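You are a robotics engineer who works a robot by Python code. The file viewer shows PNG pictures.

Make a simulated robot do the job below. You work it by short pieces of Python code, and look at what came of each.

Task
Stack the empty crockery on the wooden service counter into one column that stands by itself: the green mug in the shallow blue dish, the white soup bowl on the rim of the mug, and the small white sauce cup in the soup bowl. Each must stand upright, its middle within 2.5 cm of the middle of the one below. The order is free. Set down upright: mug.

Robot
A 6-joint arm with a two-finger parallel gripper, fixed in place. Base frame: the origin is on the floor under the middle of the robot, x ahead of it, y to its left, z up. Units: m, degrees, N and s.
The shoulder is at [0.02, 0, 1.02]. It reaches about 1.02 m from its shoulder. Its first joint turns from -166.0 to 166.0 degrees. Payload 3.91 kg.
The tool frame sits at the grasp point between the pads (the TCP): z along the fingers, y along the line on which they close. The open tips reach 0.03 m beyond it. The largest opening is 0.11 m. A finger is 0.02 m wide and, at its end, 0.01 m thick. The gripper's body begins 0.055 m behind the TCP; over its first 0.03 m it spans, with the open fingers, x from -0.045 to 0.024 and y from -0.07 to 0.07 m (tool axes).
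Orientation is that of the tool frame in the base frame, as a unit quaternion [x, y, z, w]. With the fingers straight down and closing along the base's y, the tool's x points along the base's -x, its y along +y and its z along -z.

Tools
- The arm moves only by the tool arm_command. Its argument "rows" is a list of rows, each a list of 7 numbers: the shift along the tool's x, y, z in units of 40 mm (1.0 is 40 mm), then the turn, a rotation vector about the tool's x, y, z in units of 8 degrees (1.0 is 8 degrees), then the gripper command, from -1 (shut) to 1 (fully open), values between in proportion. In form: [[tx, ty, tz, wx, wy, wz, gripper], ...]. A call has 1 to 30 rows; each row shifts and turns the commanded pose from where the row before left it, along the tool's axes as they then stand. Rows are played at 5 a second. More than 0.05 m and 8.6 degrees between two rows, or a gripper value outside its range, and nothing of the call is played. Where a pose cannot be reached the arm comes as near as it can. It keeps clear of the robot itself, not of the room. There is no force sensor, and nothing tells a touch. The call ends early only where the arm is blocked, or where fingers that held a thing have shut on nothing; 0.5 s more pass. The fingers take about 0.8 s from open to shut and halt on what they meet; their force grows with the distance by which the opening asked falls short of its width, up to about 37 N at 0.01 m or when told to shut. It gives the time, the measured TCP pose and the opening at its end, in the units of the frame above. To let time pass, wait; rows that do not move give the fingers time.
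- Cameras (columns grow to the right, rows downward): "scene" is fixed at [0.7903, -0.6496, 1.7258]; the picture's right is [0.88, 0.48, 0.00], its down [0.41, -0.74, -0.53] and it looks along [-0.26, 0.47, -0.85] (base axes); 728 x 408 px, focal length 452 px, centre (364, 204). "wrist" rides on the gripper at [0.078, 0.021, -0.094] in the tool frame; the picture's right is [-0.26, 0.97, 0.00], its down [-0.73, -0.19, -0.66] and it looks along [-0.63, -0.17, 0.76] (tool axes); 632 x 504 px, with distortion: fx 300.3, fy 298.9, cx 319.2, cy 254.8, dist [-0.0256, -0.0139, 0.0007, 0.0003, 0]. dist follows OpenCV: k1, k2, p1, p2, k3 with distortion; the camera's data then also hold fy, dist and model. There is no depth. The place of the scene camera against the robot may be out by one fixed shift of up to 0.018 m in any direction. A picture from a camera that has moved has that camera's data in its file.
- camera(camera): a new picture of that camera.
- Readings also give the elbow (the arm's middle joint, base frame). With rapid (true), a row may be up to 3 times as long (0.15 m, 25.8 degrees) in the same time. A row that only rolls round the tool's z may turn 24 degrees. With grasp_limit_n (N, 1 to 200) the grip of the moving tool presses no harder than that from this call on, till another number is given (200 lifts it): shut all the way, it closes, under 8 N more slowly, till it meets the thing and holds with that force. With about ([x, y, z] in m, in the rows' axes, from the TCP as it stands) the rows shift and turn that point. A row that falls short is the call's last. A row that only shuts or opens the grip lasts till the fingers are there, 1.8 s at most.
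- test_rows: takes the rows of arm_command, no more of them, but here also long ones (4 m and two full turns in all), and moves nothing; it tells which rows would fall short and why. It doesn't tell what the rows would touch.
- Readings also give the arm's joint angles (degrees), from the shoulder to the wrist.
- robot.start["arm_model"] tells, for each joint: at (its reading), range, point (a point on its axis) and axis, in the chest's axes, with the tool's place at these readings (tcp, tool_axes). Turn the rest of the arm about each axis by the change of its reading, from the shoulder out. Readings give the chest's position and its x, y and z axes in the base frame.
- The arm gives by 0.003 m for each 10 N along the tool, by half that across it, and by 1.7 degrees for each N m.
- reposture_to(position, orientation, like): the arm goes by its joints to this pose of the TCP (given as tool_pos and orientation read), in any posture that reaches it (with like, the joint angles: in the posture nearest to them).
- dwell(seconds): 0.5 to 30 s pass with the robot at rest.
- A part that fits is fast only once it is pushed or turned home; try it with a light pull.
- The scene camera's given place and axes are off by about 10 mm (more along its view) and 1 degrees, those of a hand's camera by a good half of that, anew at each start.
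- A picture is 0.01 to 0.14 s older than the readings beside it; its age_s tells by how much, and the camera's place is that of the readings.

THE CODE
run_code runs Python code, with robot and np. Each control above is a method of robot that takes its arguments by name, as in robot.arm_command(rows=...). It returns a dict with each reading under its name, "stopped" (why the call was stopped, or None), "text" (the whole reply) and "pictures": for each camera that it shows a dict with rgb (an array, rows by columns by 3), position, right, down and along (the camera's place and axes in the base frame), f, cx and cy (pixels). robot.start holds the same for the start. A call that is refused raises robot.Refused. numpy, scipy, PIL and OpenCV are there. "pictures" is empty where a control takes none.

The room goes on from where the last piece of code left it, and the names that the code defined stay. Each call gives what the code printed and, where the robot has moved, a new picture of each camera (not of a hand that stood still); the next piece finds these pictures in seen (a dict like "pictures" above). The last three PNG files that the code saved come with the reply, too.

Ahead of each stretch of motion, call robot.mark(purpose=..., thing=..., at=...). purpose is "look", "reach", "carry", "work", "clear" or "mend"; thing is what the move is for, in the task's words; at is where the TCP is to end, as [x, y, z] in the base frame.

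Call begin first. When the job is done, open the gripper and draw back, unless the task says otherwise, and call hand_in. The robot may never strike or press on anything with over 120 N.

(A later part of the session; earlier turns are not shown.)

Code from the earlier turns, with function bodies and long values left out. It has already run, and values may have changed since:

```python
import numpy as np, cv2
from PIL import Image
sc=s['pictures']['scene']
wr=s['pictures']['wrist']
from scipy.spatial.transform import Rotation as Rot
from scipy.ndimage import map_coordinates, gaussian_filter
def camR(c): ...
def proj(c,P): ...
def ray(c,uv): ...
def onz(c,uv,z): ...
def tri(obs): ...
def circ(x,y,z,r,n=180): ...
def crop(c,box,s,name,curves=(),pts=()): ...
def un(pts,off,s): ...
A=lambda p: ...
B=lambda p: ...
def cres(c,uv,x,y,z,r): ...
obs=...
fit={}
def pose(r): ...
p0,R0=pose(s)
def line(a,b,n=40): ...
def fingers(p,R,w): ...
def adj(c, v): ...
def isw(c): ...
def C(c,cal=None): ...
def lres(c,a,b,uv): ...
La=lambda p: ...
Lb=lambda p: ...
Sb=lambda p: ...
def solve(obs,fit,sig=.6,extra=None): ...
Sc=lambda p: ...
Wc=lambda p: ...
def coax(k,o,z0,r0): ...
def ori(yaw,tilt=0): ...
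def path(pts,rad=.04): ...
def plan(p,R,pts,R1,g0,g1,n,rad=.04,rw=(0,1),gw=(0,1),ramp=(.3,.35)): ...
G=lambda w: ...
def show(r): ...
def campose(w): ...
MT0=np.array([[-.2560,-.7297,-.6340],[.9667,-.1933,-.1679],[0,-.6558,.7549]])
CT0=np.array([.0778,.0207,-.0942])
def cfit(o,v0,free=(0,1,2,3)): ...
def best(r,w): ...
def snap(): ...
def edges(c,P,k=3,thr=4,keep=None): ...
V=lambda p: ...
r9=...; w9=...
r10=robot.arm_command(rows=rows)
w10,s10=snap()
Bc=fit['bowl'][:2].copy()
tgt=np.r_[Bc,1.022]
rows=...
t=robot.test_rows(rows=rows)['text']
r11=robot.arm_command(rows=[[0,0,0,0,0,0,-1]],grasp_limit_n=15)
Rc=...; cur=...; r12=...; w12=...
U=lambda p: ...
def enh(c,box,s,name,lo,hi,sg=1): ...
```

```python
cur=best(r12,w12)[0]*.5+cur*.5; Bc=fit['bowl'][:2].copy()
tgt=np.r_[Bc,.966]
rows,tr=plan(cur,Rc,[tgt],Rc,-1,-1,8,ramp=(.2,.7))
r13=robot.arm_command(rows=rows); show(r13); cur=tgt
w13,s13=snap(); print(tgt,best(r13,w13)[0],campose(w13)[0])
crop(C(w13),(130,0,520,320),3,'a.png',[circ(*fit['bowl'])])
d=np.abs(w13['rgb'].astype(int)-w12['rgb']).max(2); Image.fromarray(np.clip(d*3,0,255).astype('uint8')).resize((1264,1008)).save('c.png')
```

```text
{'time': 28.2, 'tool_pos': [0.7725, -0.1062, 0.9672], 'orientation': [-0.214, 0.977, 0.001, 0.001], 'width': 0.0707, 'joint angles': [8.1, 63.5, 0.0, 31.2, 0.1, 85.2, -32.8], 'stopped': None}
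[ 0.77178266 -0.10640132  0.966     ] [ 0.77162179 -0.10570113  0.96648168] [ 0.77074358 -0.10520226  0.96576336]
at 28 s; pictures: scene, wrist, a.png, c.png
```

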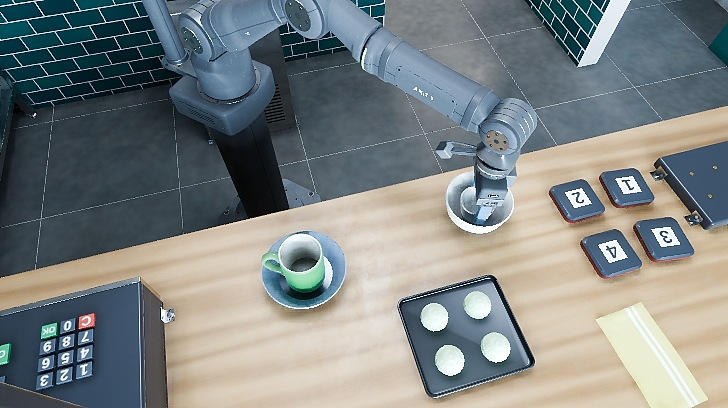

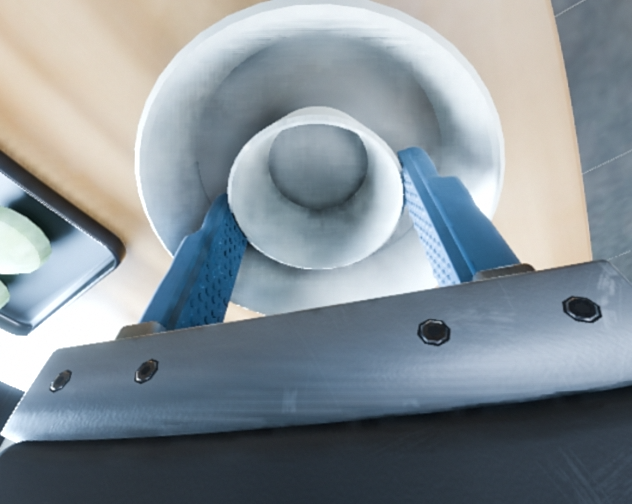

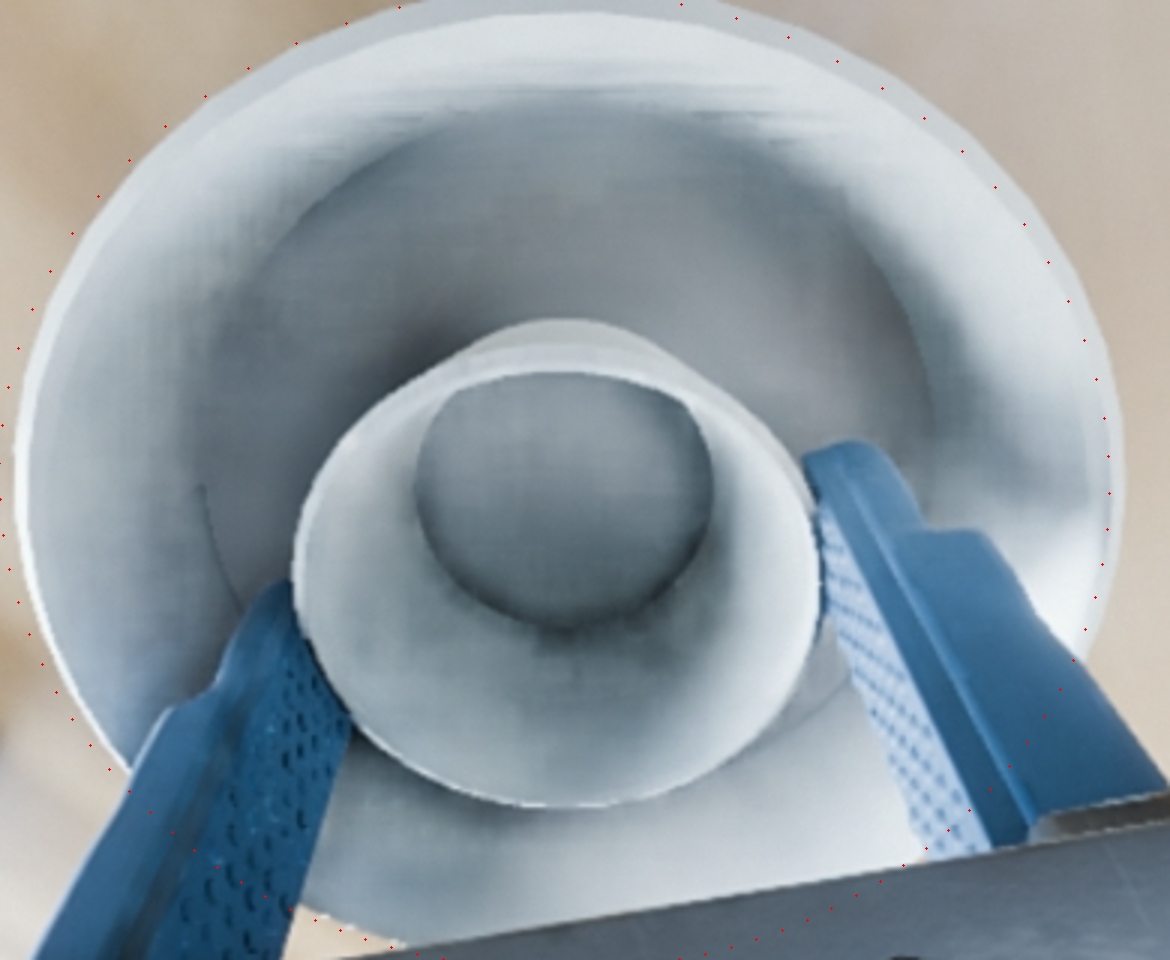

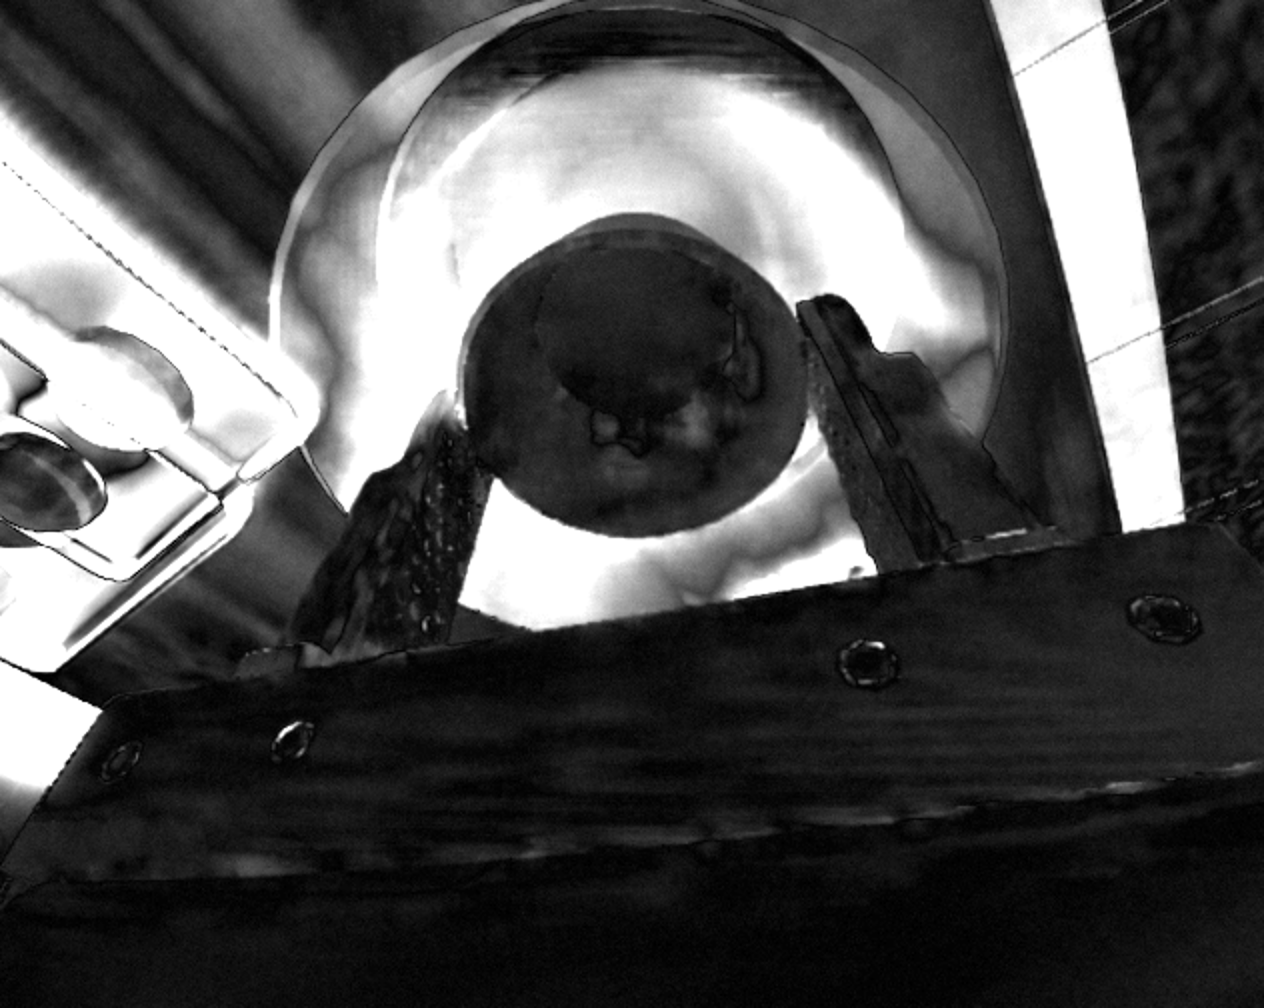

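```python
def at(w,p,R):
    d=dict(w); d['position']=p+R.apply(CT0); M=Rot.from_matrix(R.as_matrix()@MT0).as_matrix(); d['right'],d['down'],d['along']=M.T; return d
def flow(wa,wb,mask):
    a=cv2.cvtColor(wa['rgb'],cv2.COLOR_RGB2GRAY); b=cv2.cvtColor(wb['rgb'],cv2.COLOR_RGB2GRAY)
    p=cv2.goodFeaturesToTrack(a,40,.03,8,mask=mask); q,st,_=cv2.calcOpticalFlowPyrLK(a,b,p,None,winSize=(21,21))
    return p[st[:,0]==1,0],q[st[:,0]==1,0]
def chroma_edges(c,P,k=8,keep=None):
    uv=proj(C(c),P); t=np.roll(uv,-1,0)-np.roll(uv,1,0); t/=np.linalg.norm(t,axis=1)[:,None]; nrm=np.c_[t[:,1],-t[:,0]]
    if np.mean(np.sum(nrm*(uv-uv.mean(0)),1))<0: nrm=-nrm
    ch=c['rgb'][...,0].astype(float)-c['rgb'][...,2]; H,W=ch.shape; ss=np.arange(-k-2,k+2.01,.1); out=[]
    for u,n in zip(uv,nrm):
        if not(k+3<u[0]<W-k-3 and k+3<u[1]<H-k-3) or (keep and not keep(u)): continue
        pr=np.mean([map_coordinates(ch,[u[1]+ss*n[1]+o*n[0],u[0]+ss*n[0]-o*n[1]],order=1) for o in(-1,0,1)],0)
        g=gaussian_filter(pr,8,order=1,mode='nearest')*10; i=g[20:-20].argmax()+20
        if g[i]>4 and pr[-10:].mean()>8 and pr[:10].mean()>-25 and 20<i<len(ss)-21: out.append(u+ss[i]*n)
    return np.array(out)
r14=robot.arm_command(rows=[[0,0,.06,0,0,0,-1],[0,0,.04,0,0,0,-1]]); show(r14)
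w14,s14=snap(); print(campose(w14)[0])
for w in(w13,w14):
    c=at(w,cur,Rc); e=chroma_edges(c,circ(*fit['bowl']),keep=lambda u:u[1]<205); cfit([(c,e)],fit['bowl'],(0,1,2))
cur=cur-[0,0,.004]
d=np.abs(w14['rgb'].astype(int)-w13['rgb']).max(2); Image.fromarray(np.clip(d*4,0,255).astype('uint8')).resize((1264,1008)).save('c.png')
```

```text
{'time': 29.0, 'tool_pos': [0.771, -0.1066, 0.9628], 'orientation': [-0.214, 0.977, 0.001, 0.002], 'width': 0.0707, 'joint angles': [8.1, 63.6, 0.0, 31.6, 0.1, 84.7, -32.8], 'stopped': None}
[ 0.7711088  -0.10566075  0.96205451]
[ 0.7721 -0.1059  0.9582  0.0678] rms 0.23 66
[ 0.772  -0.1059  0.9622  0.0678] rms 0.23 66
at 29 s; pictures: scene, wrist, c.png
```

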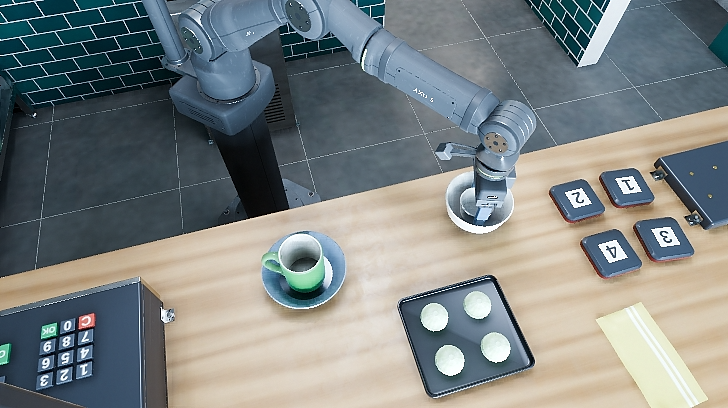

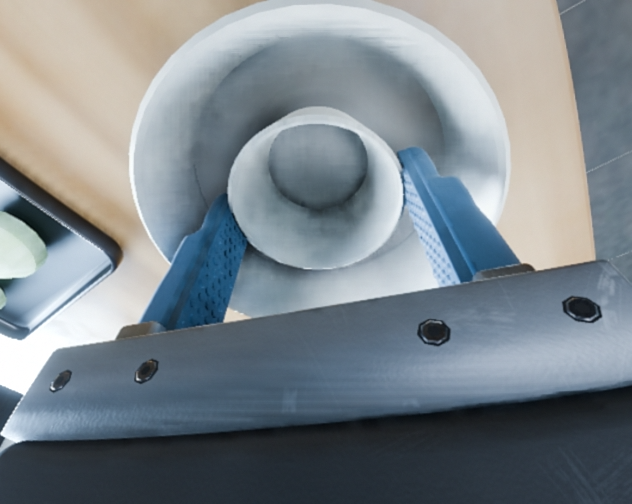

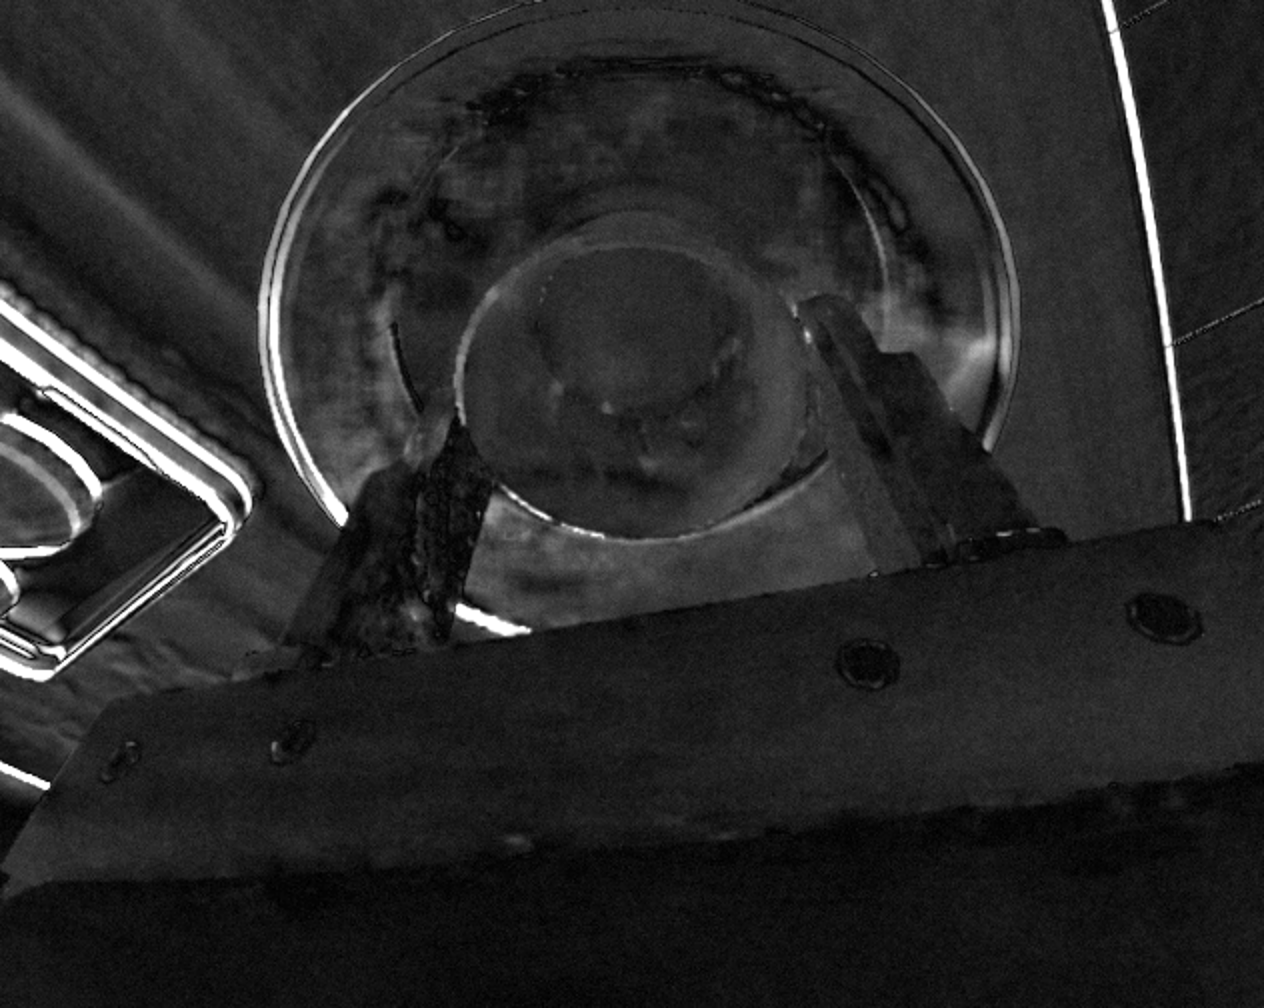

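```python
r15=robot.arm_command(rows=[[0,0,.06,0,0,0,-1],[0,0,.04,0,0,0,-1]]); show(r15)
w15,s15=snap(); print(campose(w15)[0])
for w in(w14,w15):
    c=at(w,cur,Rc); e=chroma_edges(c,circ(*fit['bowl']),keep=lambda u:u[1]<205); cfit([(c,e)],fit['bowl'],(0,1,2))
cur=cur-[0,0,.004]
d=np.abs(w15['rgb'].astype(int)-w14['rgb']).max(2); Image.fromarray(np.clip(d*4,0,255).astype('uint8')).resize((1264,1008)).save('c.png')
# finger profile (side face x=+0.01) from the start picture
c=C(wr)
for q in [(110,96),(260,68),(330,105),(480,262),(620,262),(870,490),(1285,848)]:
    d=R0.inv().apply(ray(c,Lb(q))[0]); o_=R0.inv().apply(c['position']-p0); print((o_+d*(.0096-o_[0])/d[0]-[0,.055,0]).round(4))
```

```text
{'time': 29.8, 'tool_pos': [0.7721, -0.1061, 0.958], 'orientation': [-0.214, 0.977, 0.001, 0.002], 'width': 0.0707, 'joint angles': [8.1, 63.8, 0.0, 31.8, 0.1, 84.3, -32.8], 'stopped': None}
[ 0.77176678 -0.10549019  0.95810019]
[ 0.772  -0.1059  0.9582  0.0678] rms 0.21 64
[ 0.7719 -0.1059  0.9621  0.0678] rms 0.63 63
[0.0096 0.0002 0.0294]
[0.0096 0.0081 0.0284]
[0.0096 0.0093 0.0219]
[0.0096 0.0087 0.0026]
[ 0.0096  0.0136 -0.0001]
[ 0.0096  0.0133 -0.0202]
[ 0.0096  0.0139 -0.0418]
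at 30 s; pictures: scene, wrist, c.png
```

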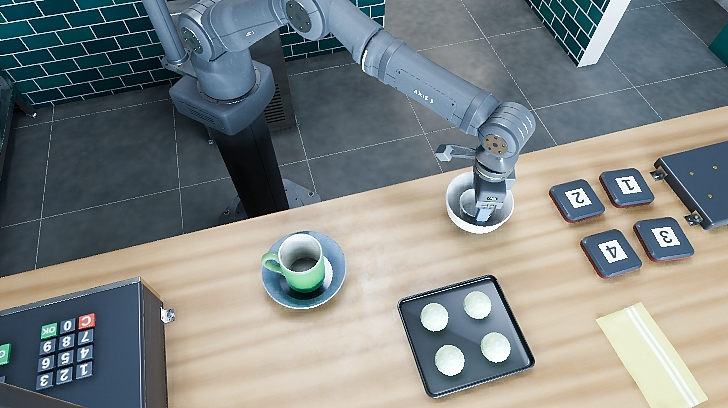

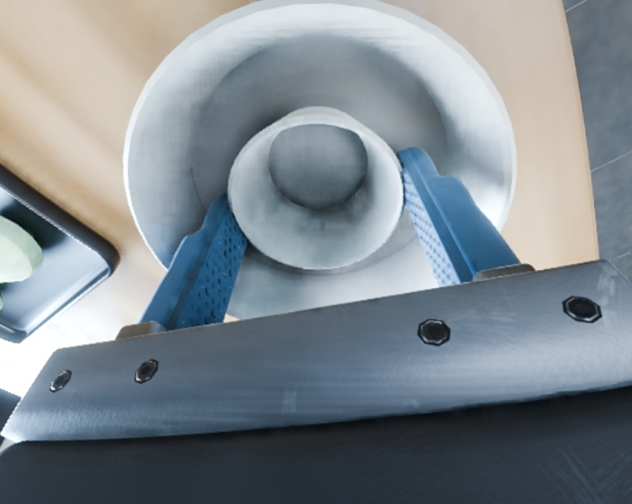

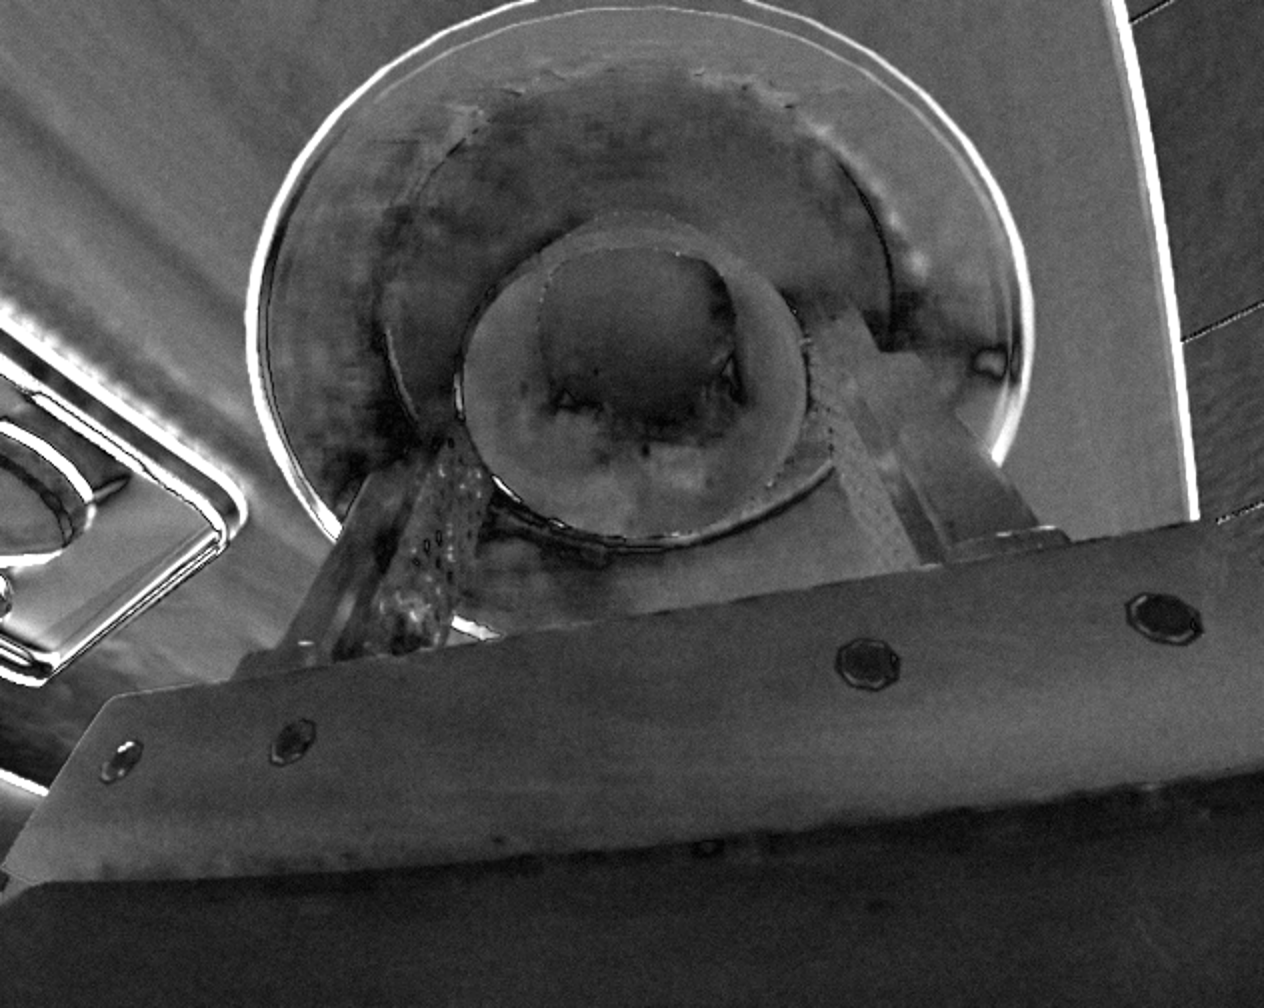

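```python
robot.mark(purpose='clear',thing='small white sauce cup',at=[float(cur[0]),float(cur[1]),1.0])
r16=robot.arm_command(rows=[[0,0,0,0,0,0,G(.081)]]); show(r16)
w16,s16=snap()
Bc=np.array([.7719,-.1059]); n=np.array([-np.sin(np.radians(25)),np.cos(np.radians(25))])
Rg=ori(25,-14.5); pg=np.r_[Bc+n*.0674,.962]; pre=pg-Rg.apply([0,0,.042])
up=np.r_[cur[:2],.992]
a,_=plan(cur,Rc,[up],Rc,G(.081),G(.081),3,ramp=(.5,.05))
b,tr=plan(up,Rc,[np.r_[cur[:2],1.012],pre],Rg,G(.06),G(.019),7,rad=.02,rw=(.15,1),gw=(0,.4),ramp=(.1,.4))
print(robot.test_rows(rows=a+b)['text'])
r17=robot.arm_command(rows=a); show(r17)
if not r17['stopped']:
    robot.mark(purpose='reach',thing='white soup bowl',at=list(map(float,pg)))
    r17=robot.arm_command(rows=b); show(r17); cur=pre; Rc=Rg
w17,s17=snap(); print(pre,best(r17,w17)[0])
crop(C(at(w17,cur,Rc)),(0,0,440,345),3,'a.png',[circ(*Bc,.9581,.0678),circ(*Bc,.9405,.0363)])
Image.fromarray(np.hstack([w15['rgb'][80:300,200:440],w16['rgb'][80:300,200:440]])).resize((1440,660),Image.BICUBIC).save('b.png')
```

```text
{'time': 30.5, 'tool_pos': [0.7721, -0.1061, 0.958], 'orientation': [-0.214, 0.977, 0.001, 0.001], 'width': 0.0806, 'joint angles': [8.1, 63.8, 0.0, 31.8, 0.0, 84.3, -32.8], 'stopped': None}
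every row is in reach
{'time': 31.6, 'tool_pos': [0.772, -0.1065, 0.9923], 'orientation': [-0.214, 0.977, 0.001, 0.001], 'width': 0.0806, 'joint angles': [8.1, 62.8, 0.0, 28.8, 0.0, 88.3, -32.8], 'stopped': None}
{'time': 33.5, 'tool_pos': [0.7383, -0.0345, 1.0029], 'orientation': [-0.212, 0.968, -0.126, 0.032], 'width': 0.0483, 'joint angles': [-1.0, 51.3, 0.0, 49.6, -14.1, 73.1, -20.3], 'stopped': None}
[ 0.73897129 -0.03528416  1.0026622 ] [ 0.73876235 -0.0344631   1.00273574]
at 34 s; pictures: scene, wrist, a.png, b.png
```

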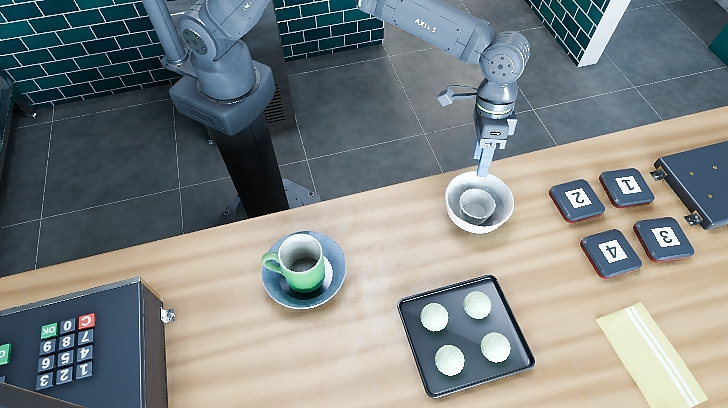

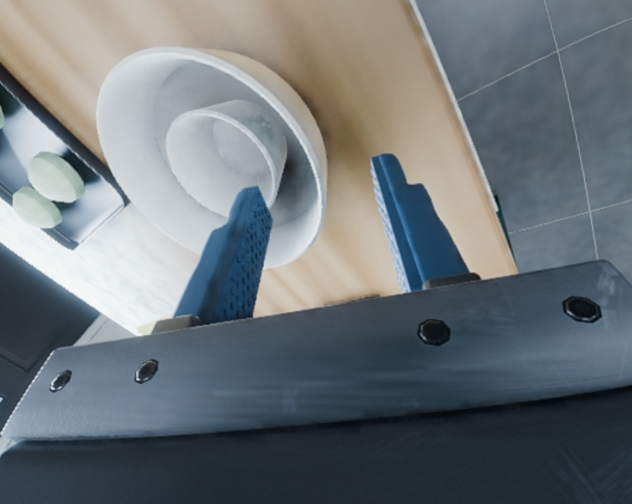

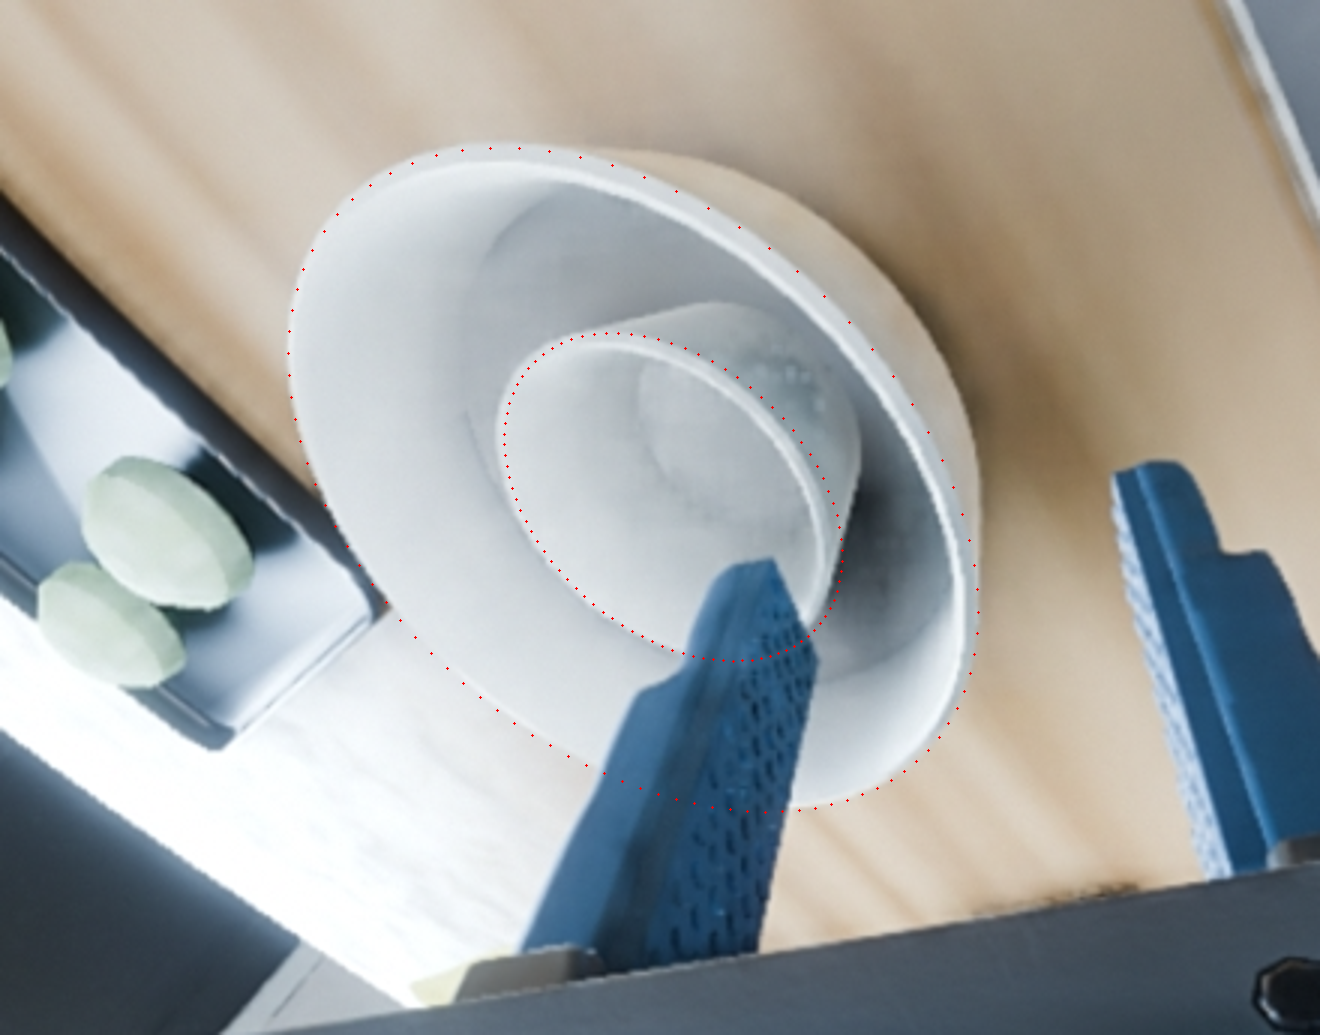

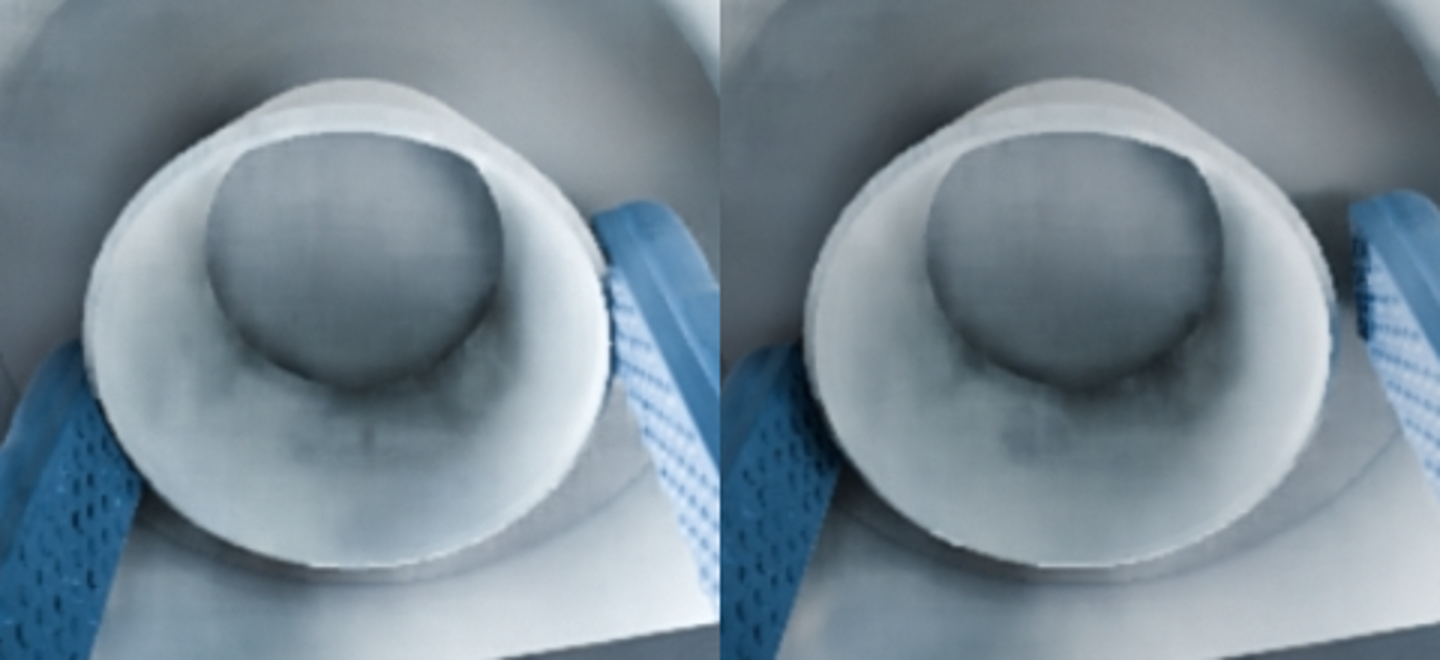

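```python
r18=robot.arm_command(rows=[[0,0,0,0,0,0,G(.019)]],grasp_limit_n=35); show(r18)
w18,s18=snap()
crop(C(at(w18,cur,Rc)),(60,20,460,345),3,'a.png',[circ(*Bc,.9581,.0678)]+fingers(pg,Rg,.019))
```

```text
{'time': 35.0, 'tool_pos': [0.7388, -0.0345, 1.0027], 'orientation': [-0.213, 0.969, -0.125, 0.028], 'width': 0.0189, 'joint angles': [-1.0, 51.6, 0.0, 49.1, -13.9, 73.7, -20.5], 'stopped': None}
at 35 s; pictures: scene, wrist, a.png
```

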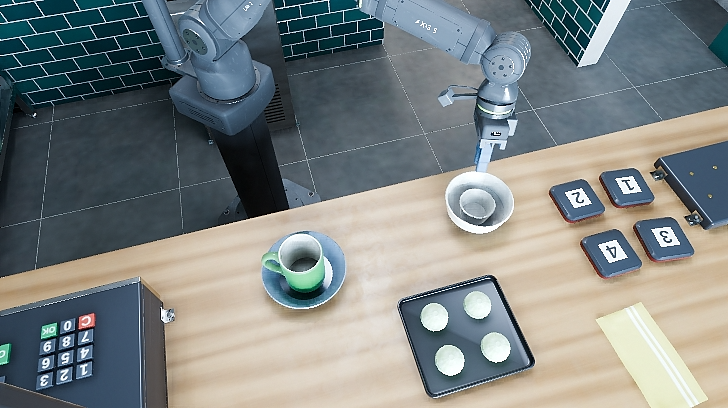

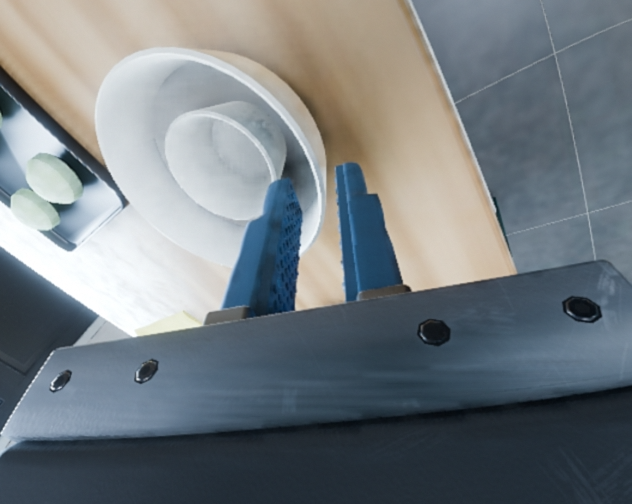

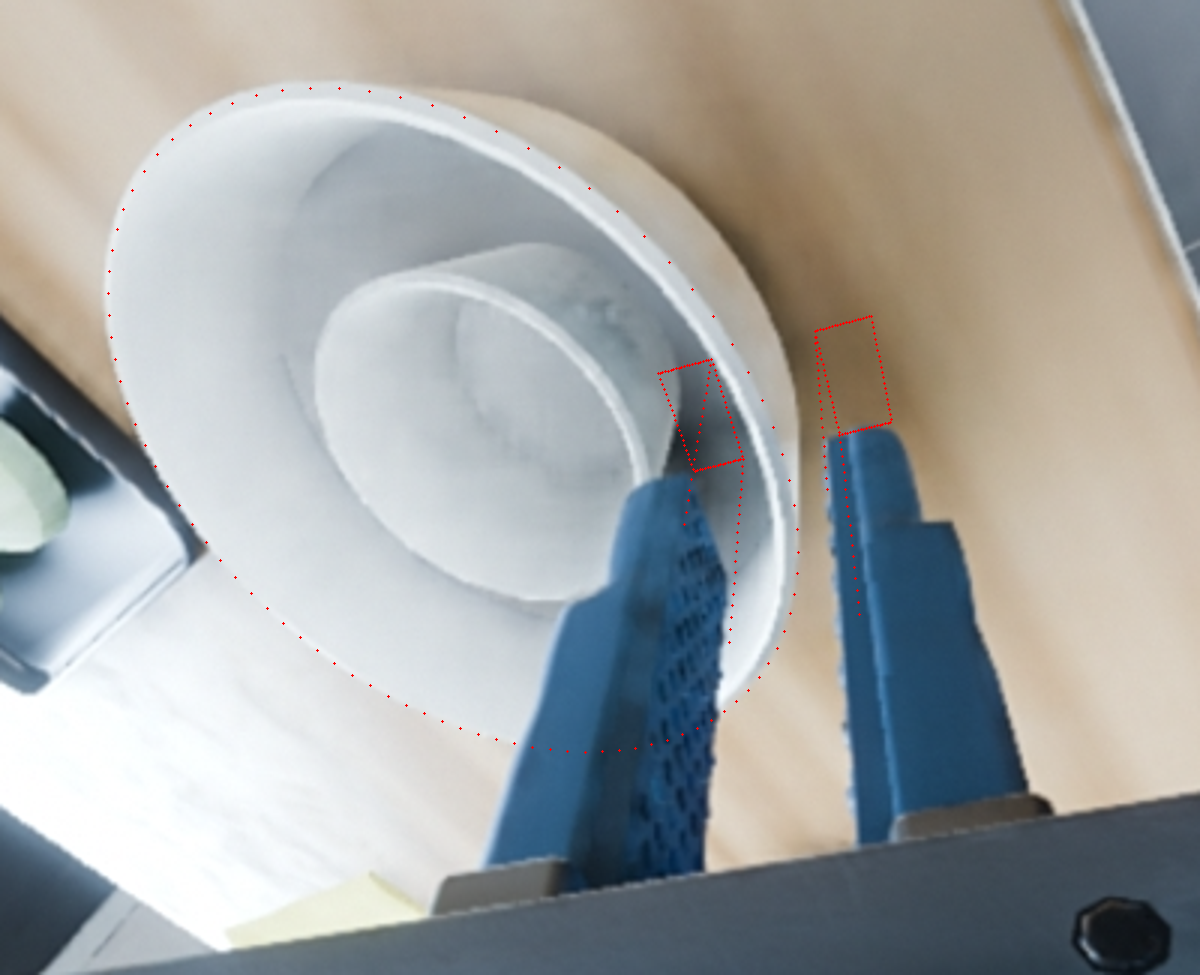

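```python
cur=np.array([.7388,-.0348,1.0027]); pg2=pg+Rg.apply([0,0,.001])
rows,tr=plan(cur,Rc,[pg2],Rg,G(.019),G(.019),6)
r19=robot.arm_command(rows=rows); show(r19); cur=pg2
w19,s19=snap(); print(pg2,best(r19,w19)[0])
crop(C(at(w19,cur,Rc)),(30,20,450,345),3,'a.png',[circ(*Bc,.9581,.0678)])
```

```text
{'time': 36.5, 'tool_pos': [0.7452, -0.044, 0.9606], 'orientation': [-0.213, 0.969, -0.125, 0.027], 'width': 0.0189, 'joint angles': [-0.2, 54.1, 0.0, 50.6, -14.2, 69.6, -20.3], 'stopped': None}
[ 0.74352134 -0.04504178  0.96103185] [ 0.74403227 -0.04405232  0.9604764 ]
at 37 s; pictures: scene, wrist, a.png
```

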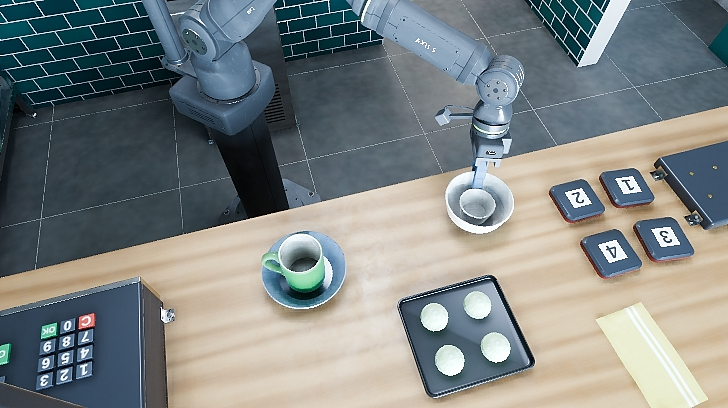

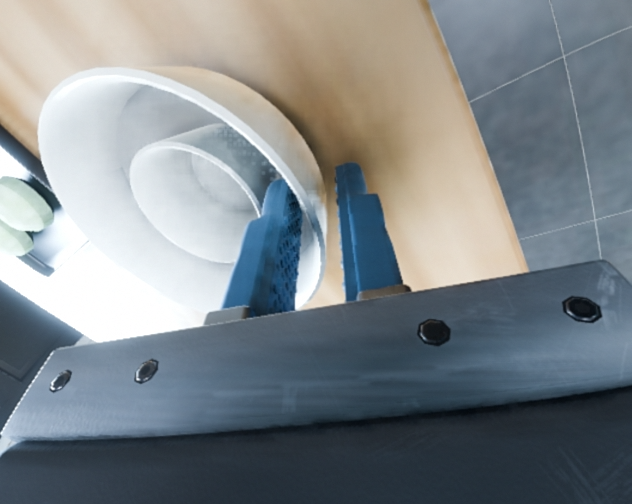

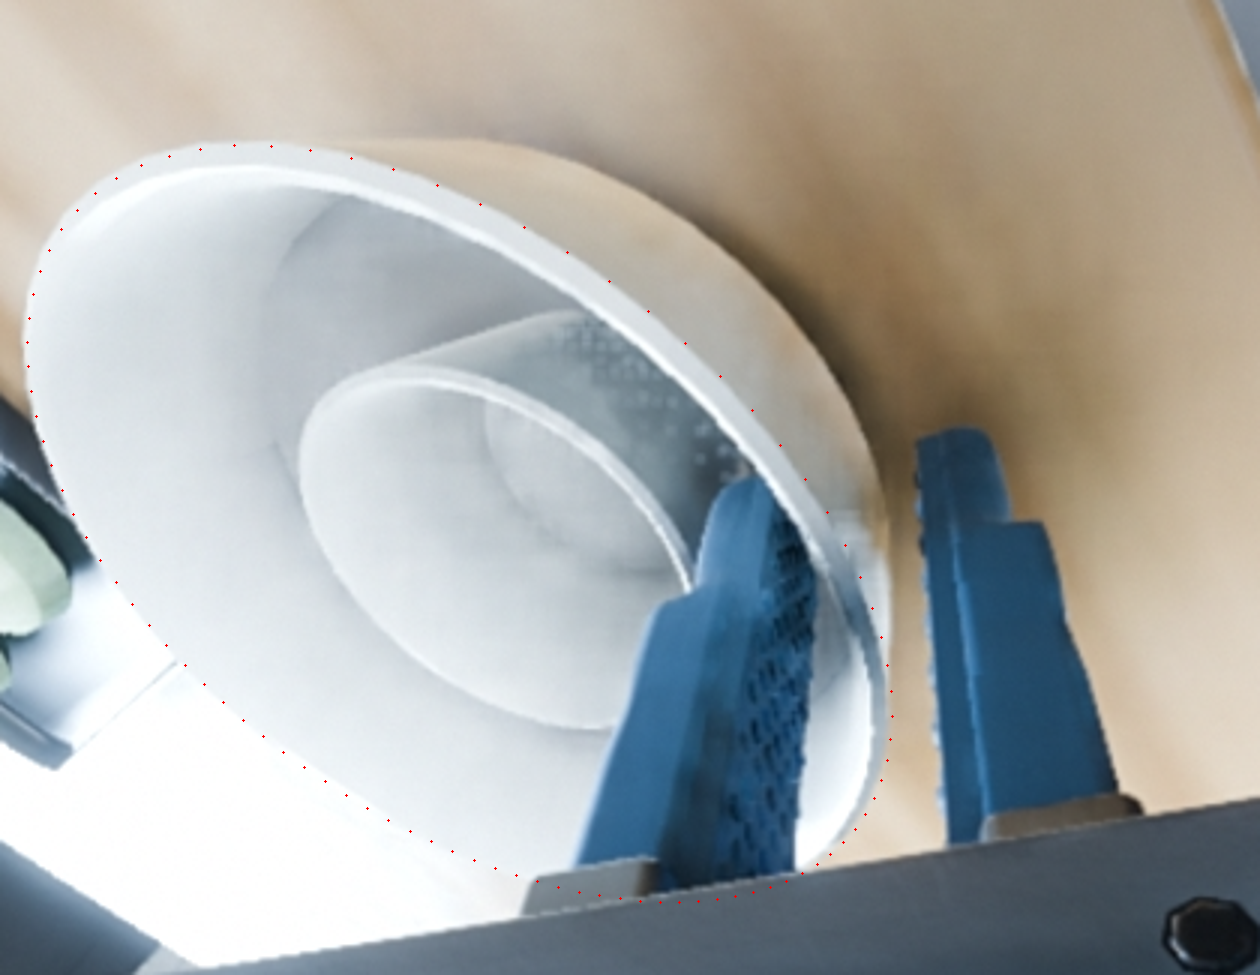

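```python
r20=robot.arm_command(rows=[[0,0,0,0,0,0,-1]]); show(r20)
w20,s20=snap()
cur=np.array([.7437,-.0444,.9608])
M=np.array([.538,-.3959])
robot.mark(purpose='carry',thing='white soup bowl',at=list(map(float,np.r_[M+n*.0675,1.056])))
tgt=cur+[-.003,-.004,.035]
rows,tr=plan(cur,Rc,[tgt],Rg,-1,-1,5,ramp=(.5,.3))
r21=robot.arm_command(rows=rows); show(r21); pgrip=cur.copy(); cur=tgt
w21,s21=snap(); print(tgt,best(r21,w21)[0])
ring=circ(*Bc,.9581,.0678)
crop(C(at(w20,pgrip,Rc)),(10,20,430,345),3,'a.png',[ring])
crop(C(at(w21,pgrip,Rc)),(10,20,430,345),3,'b.png',[ring])
crop(C(s21),(430,130,535,245),9,'c.png',[ring+cur-pgrip])
```

```text
{'time': 37.5, 'tool_pos': [0.7451, -0.0441, 0.9605], 'orientation': [-0.212, 0.969, -0.123, 0.028], 'width': 0.0065, 'joint angles': [-0.1, 54.2, 0.0, 50.6, -14.1, 69.6, -20.3], 'stopped': None}
{'time': 38.8, 'tool_pos': [0.7412, -0.0492, 0.9961], 'orientation': [-0.212, 0.969, -0.123, 0.028], 'width': 0.0065, 'joint angles': [0.2, 52.0, 0.0, 49.2, -13.7, 72.9, -21.5], 'stopped': None}
[ 0.7407 -0.0484  0.9958] [ 0.73976167 -0.0490689   0.99535402]
at 39 s; pictures: scene, wrist, a.png, b.png, c.png
```

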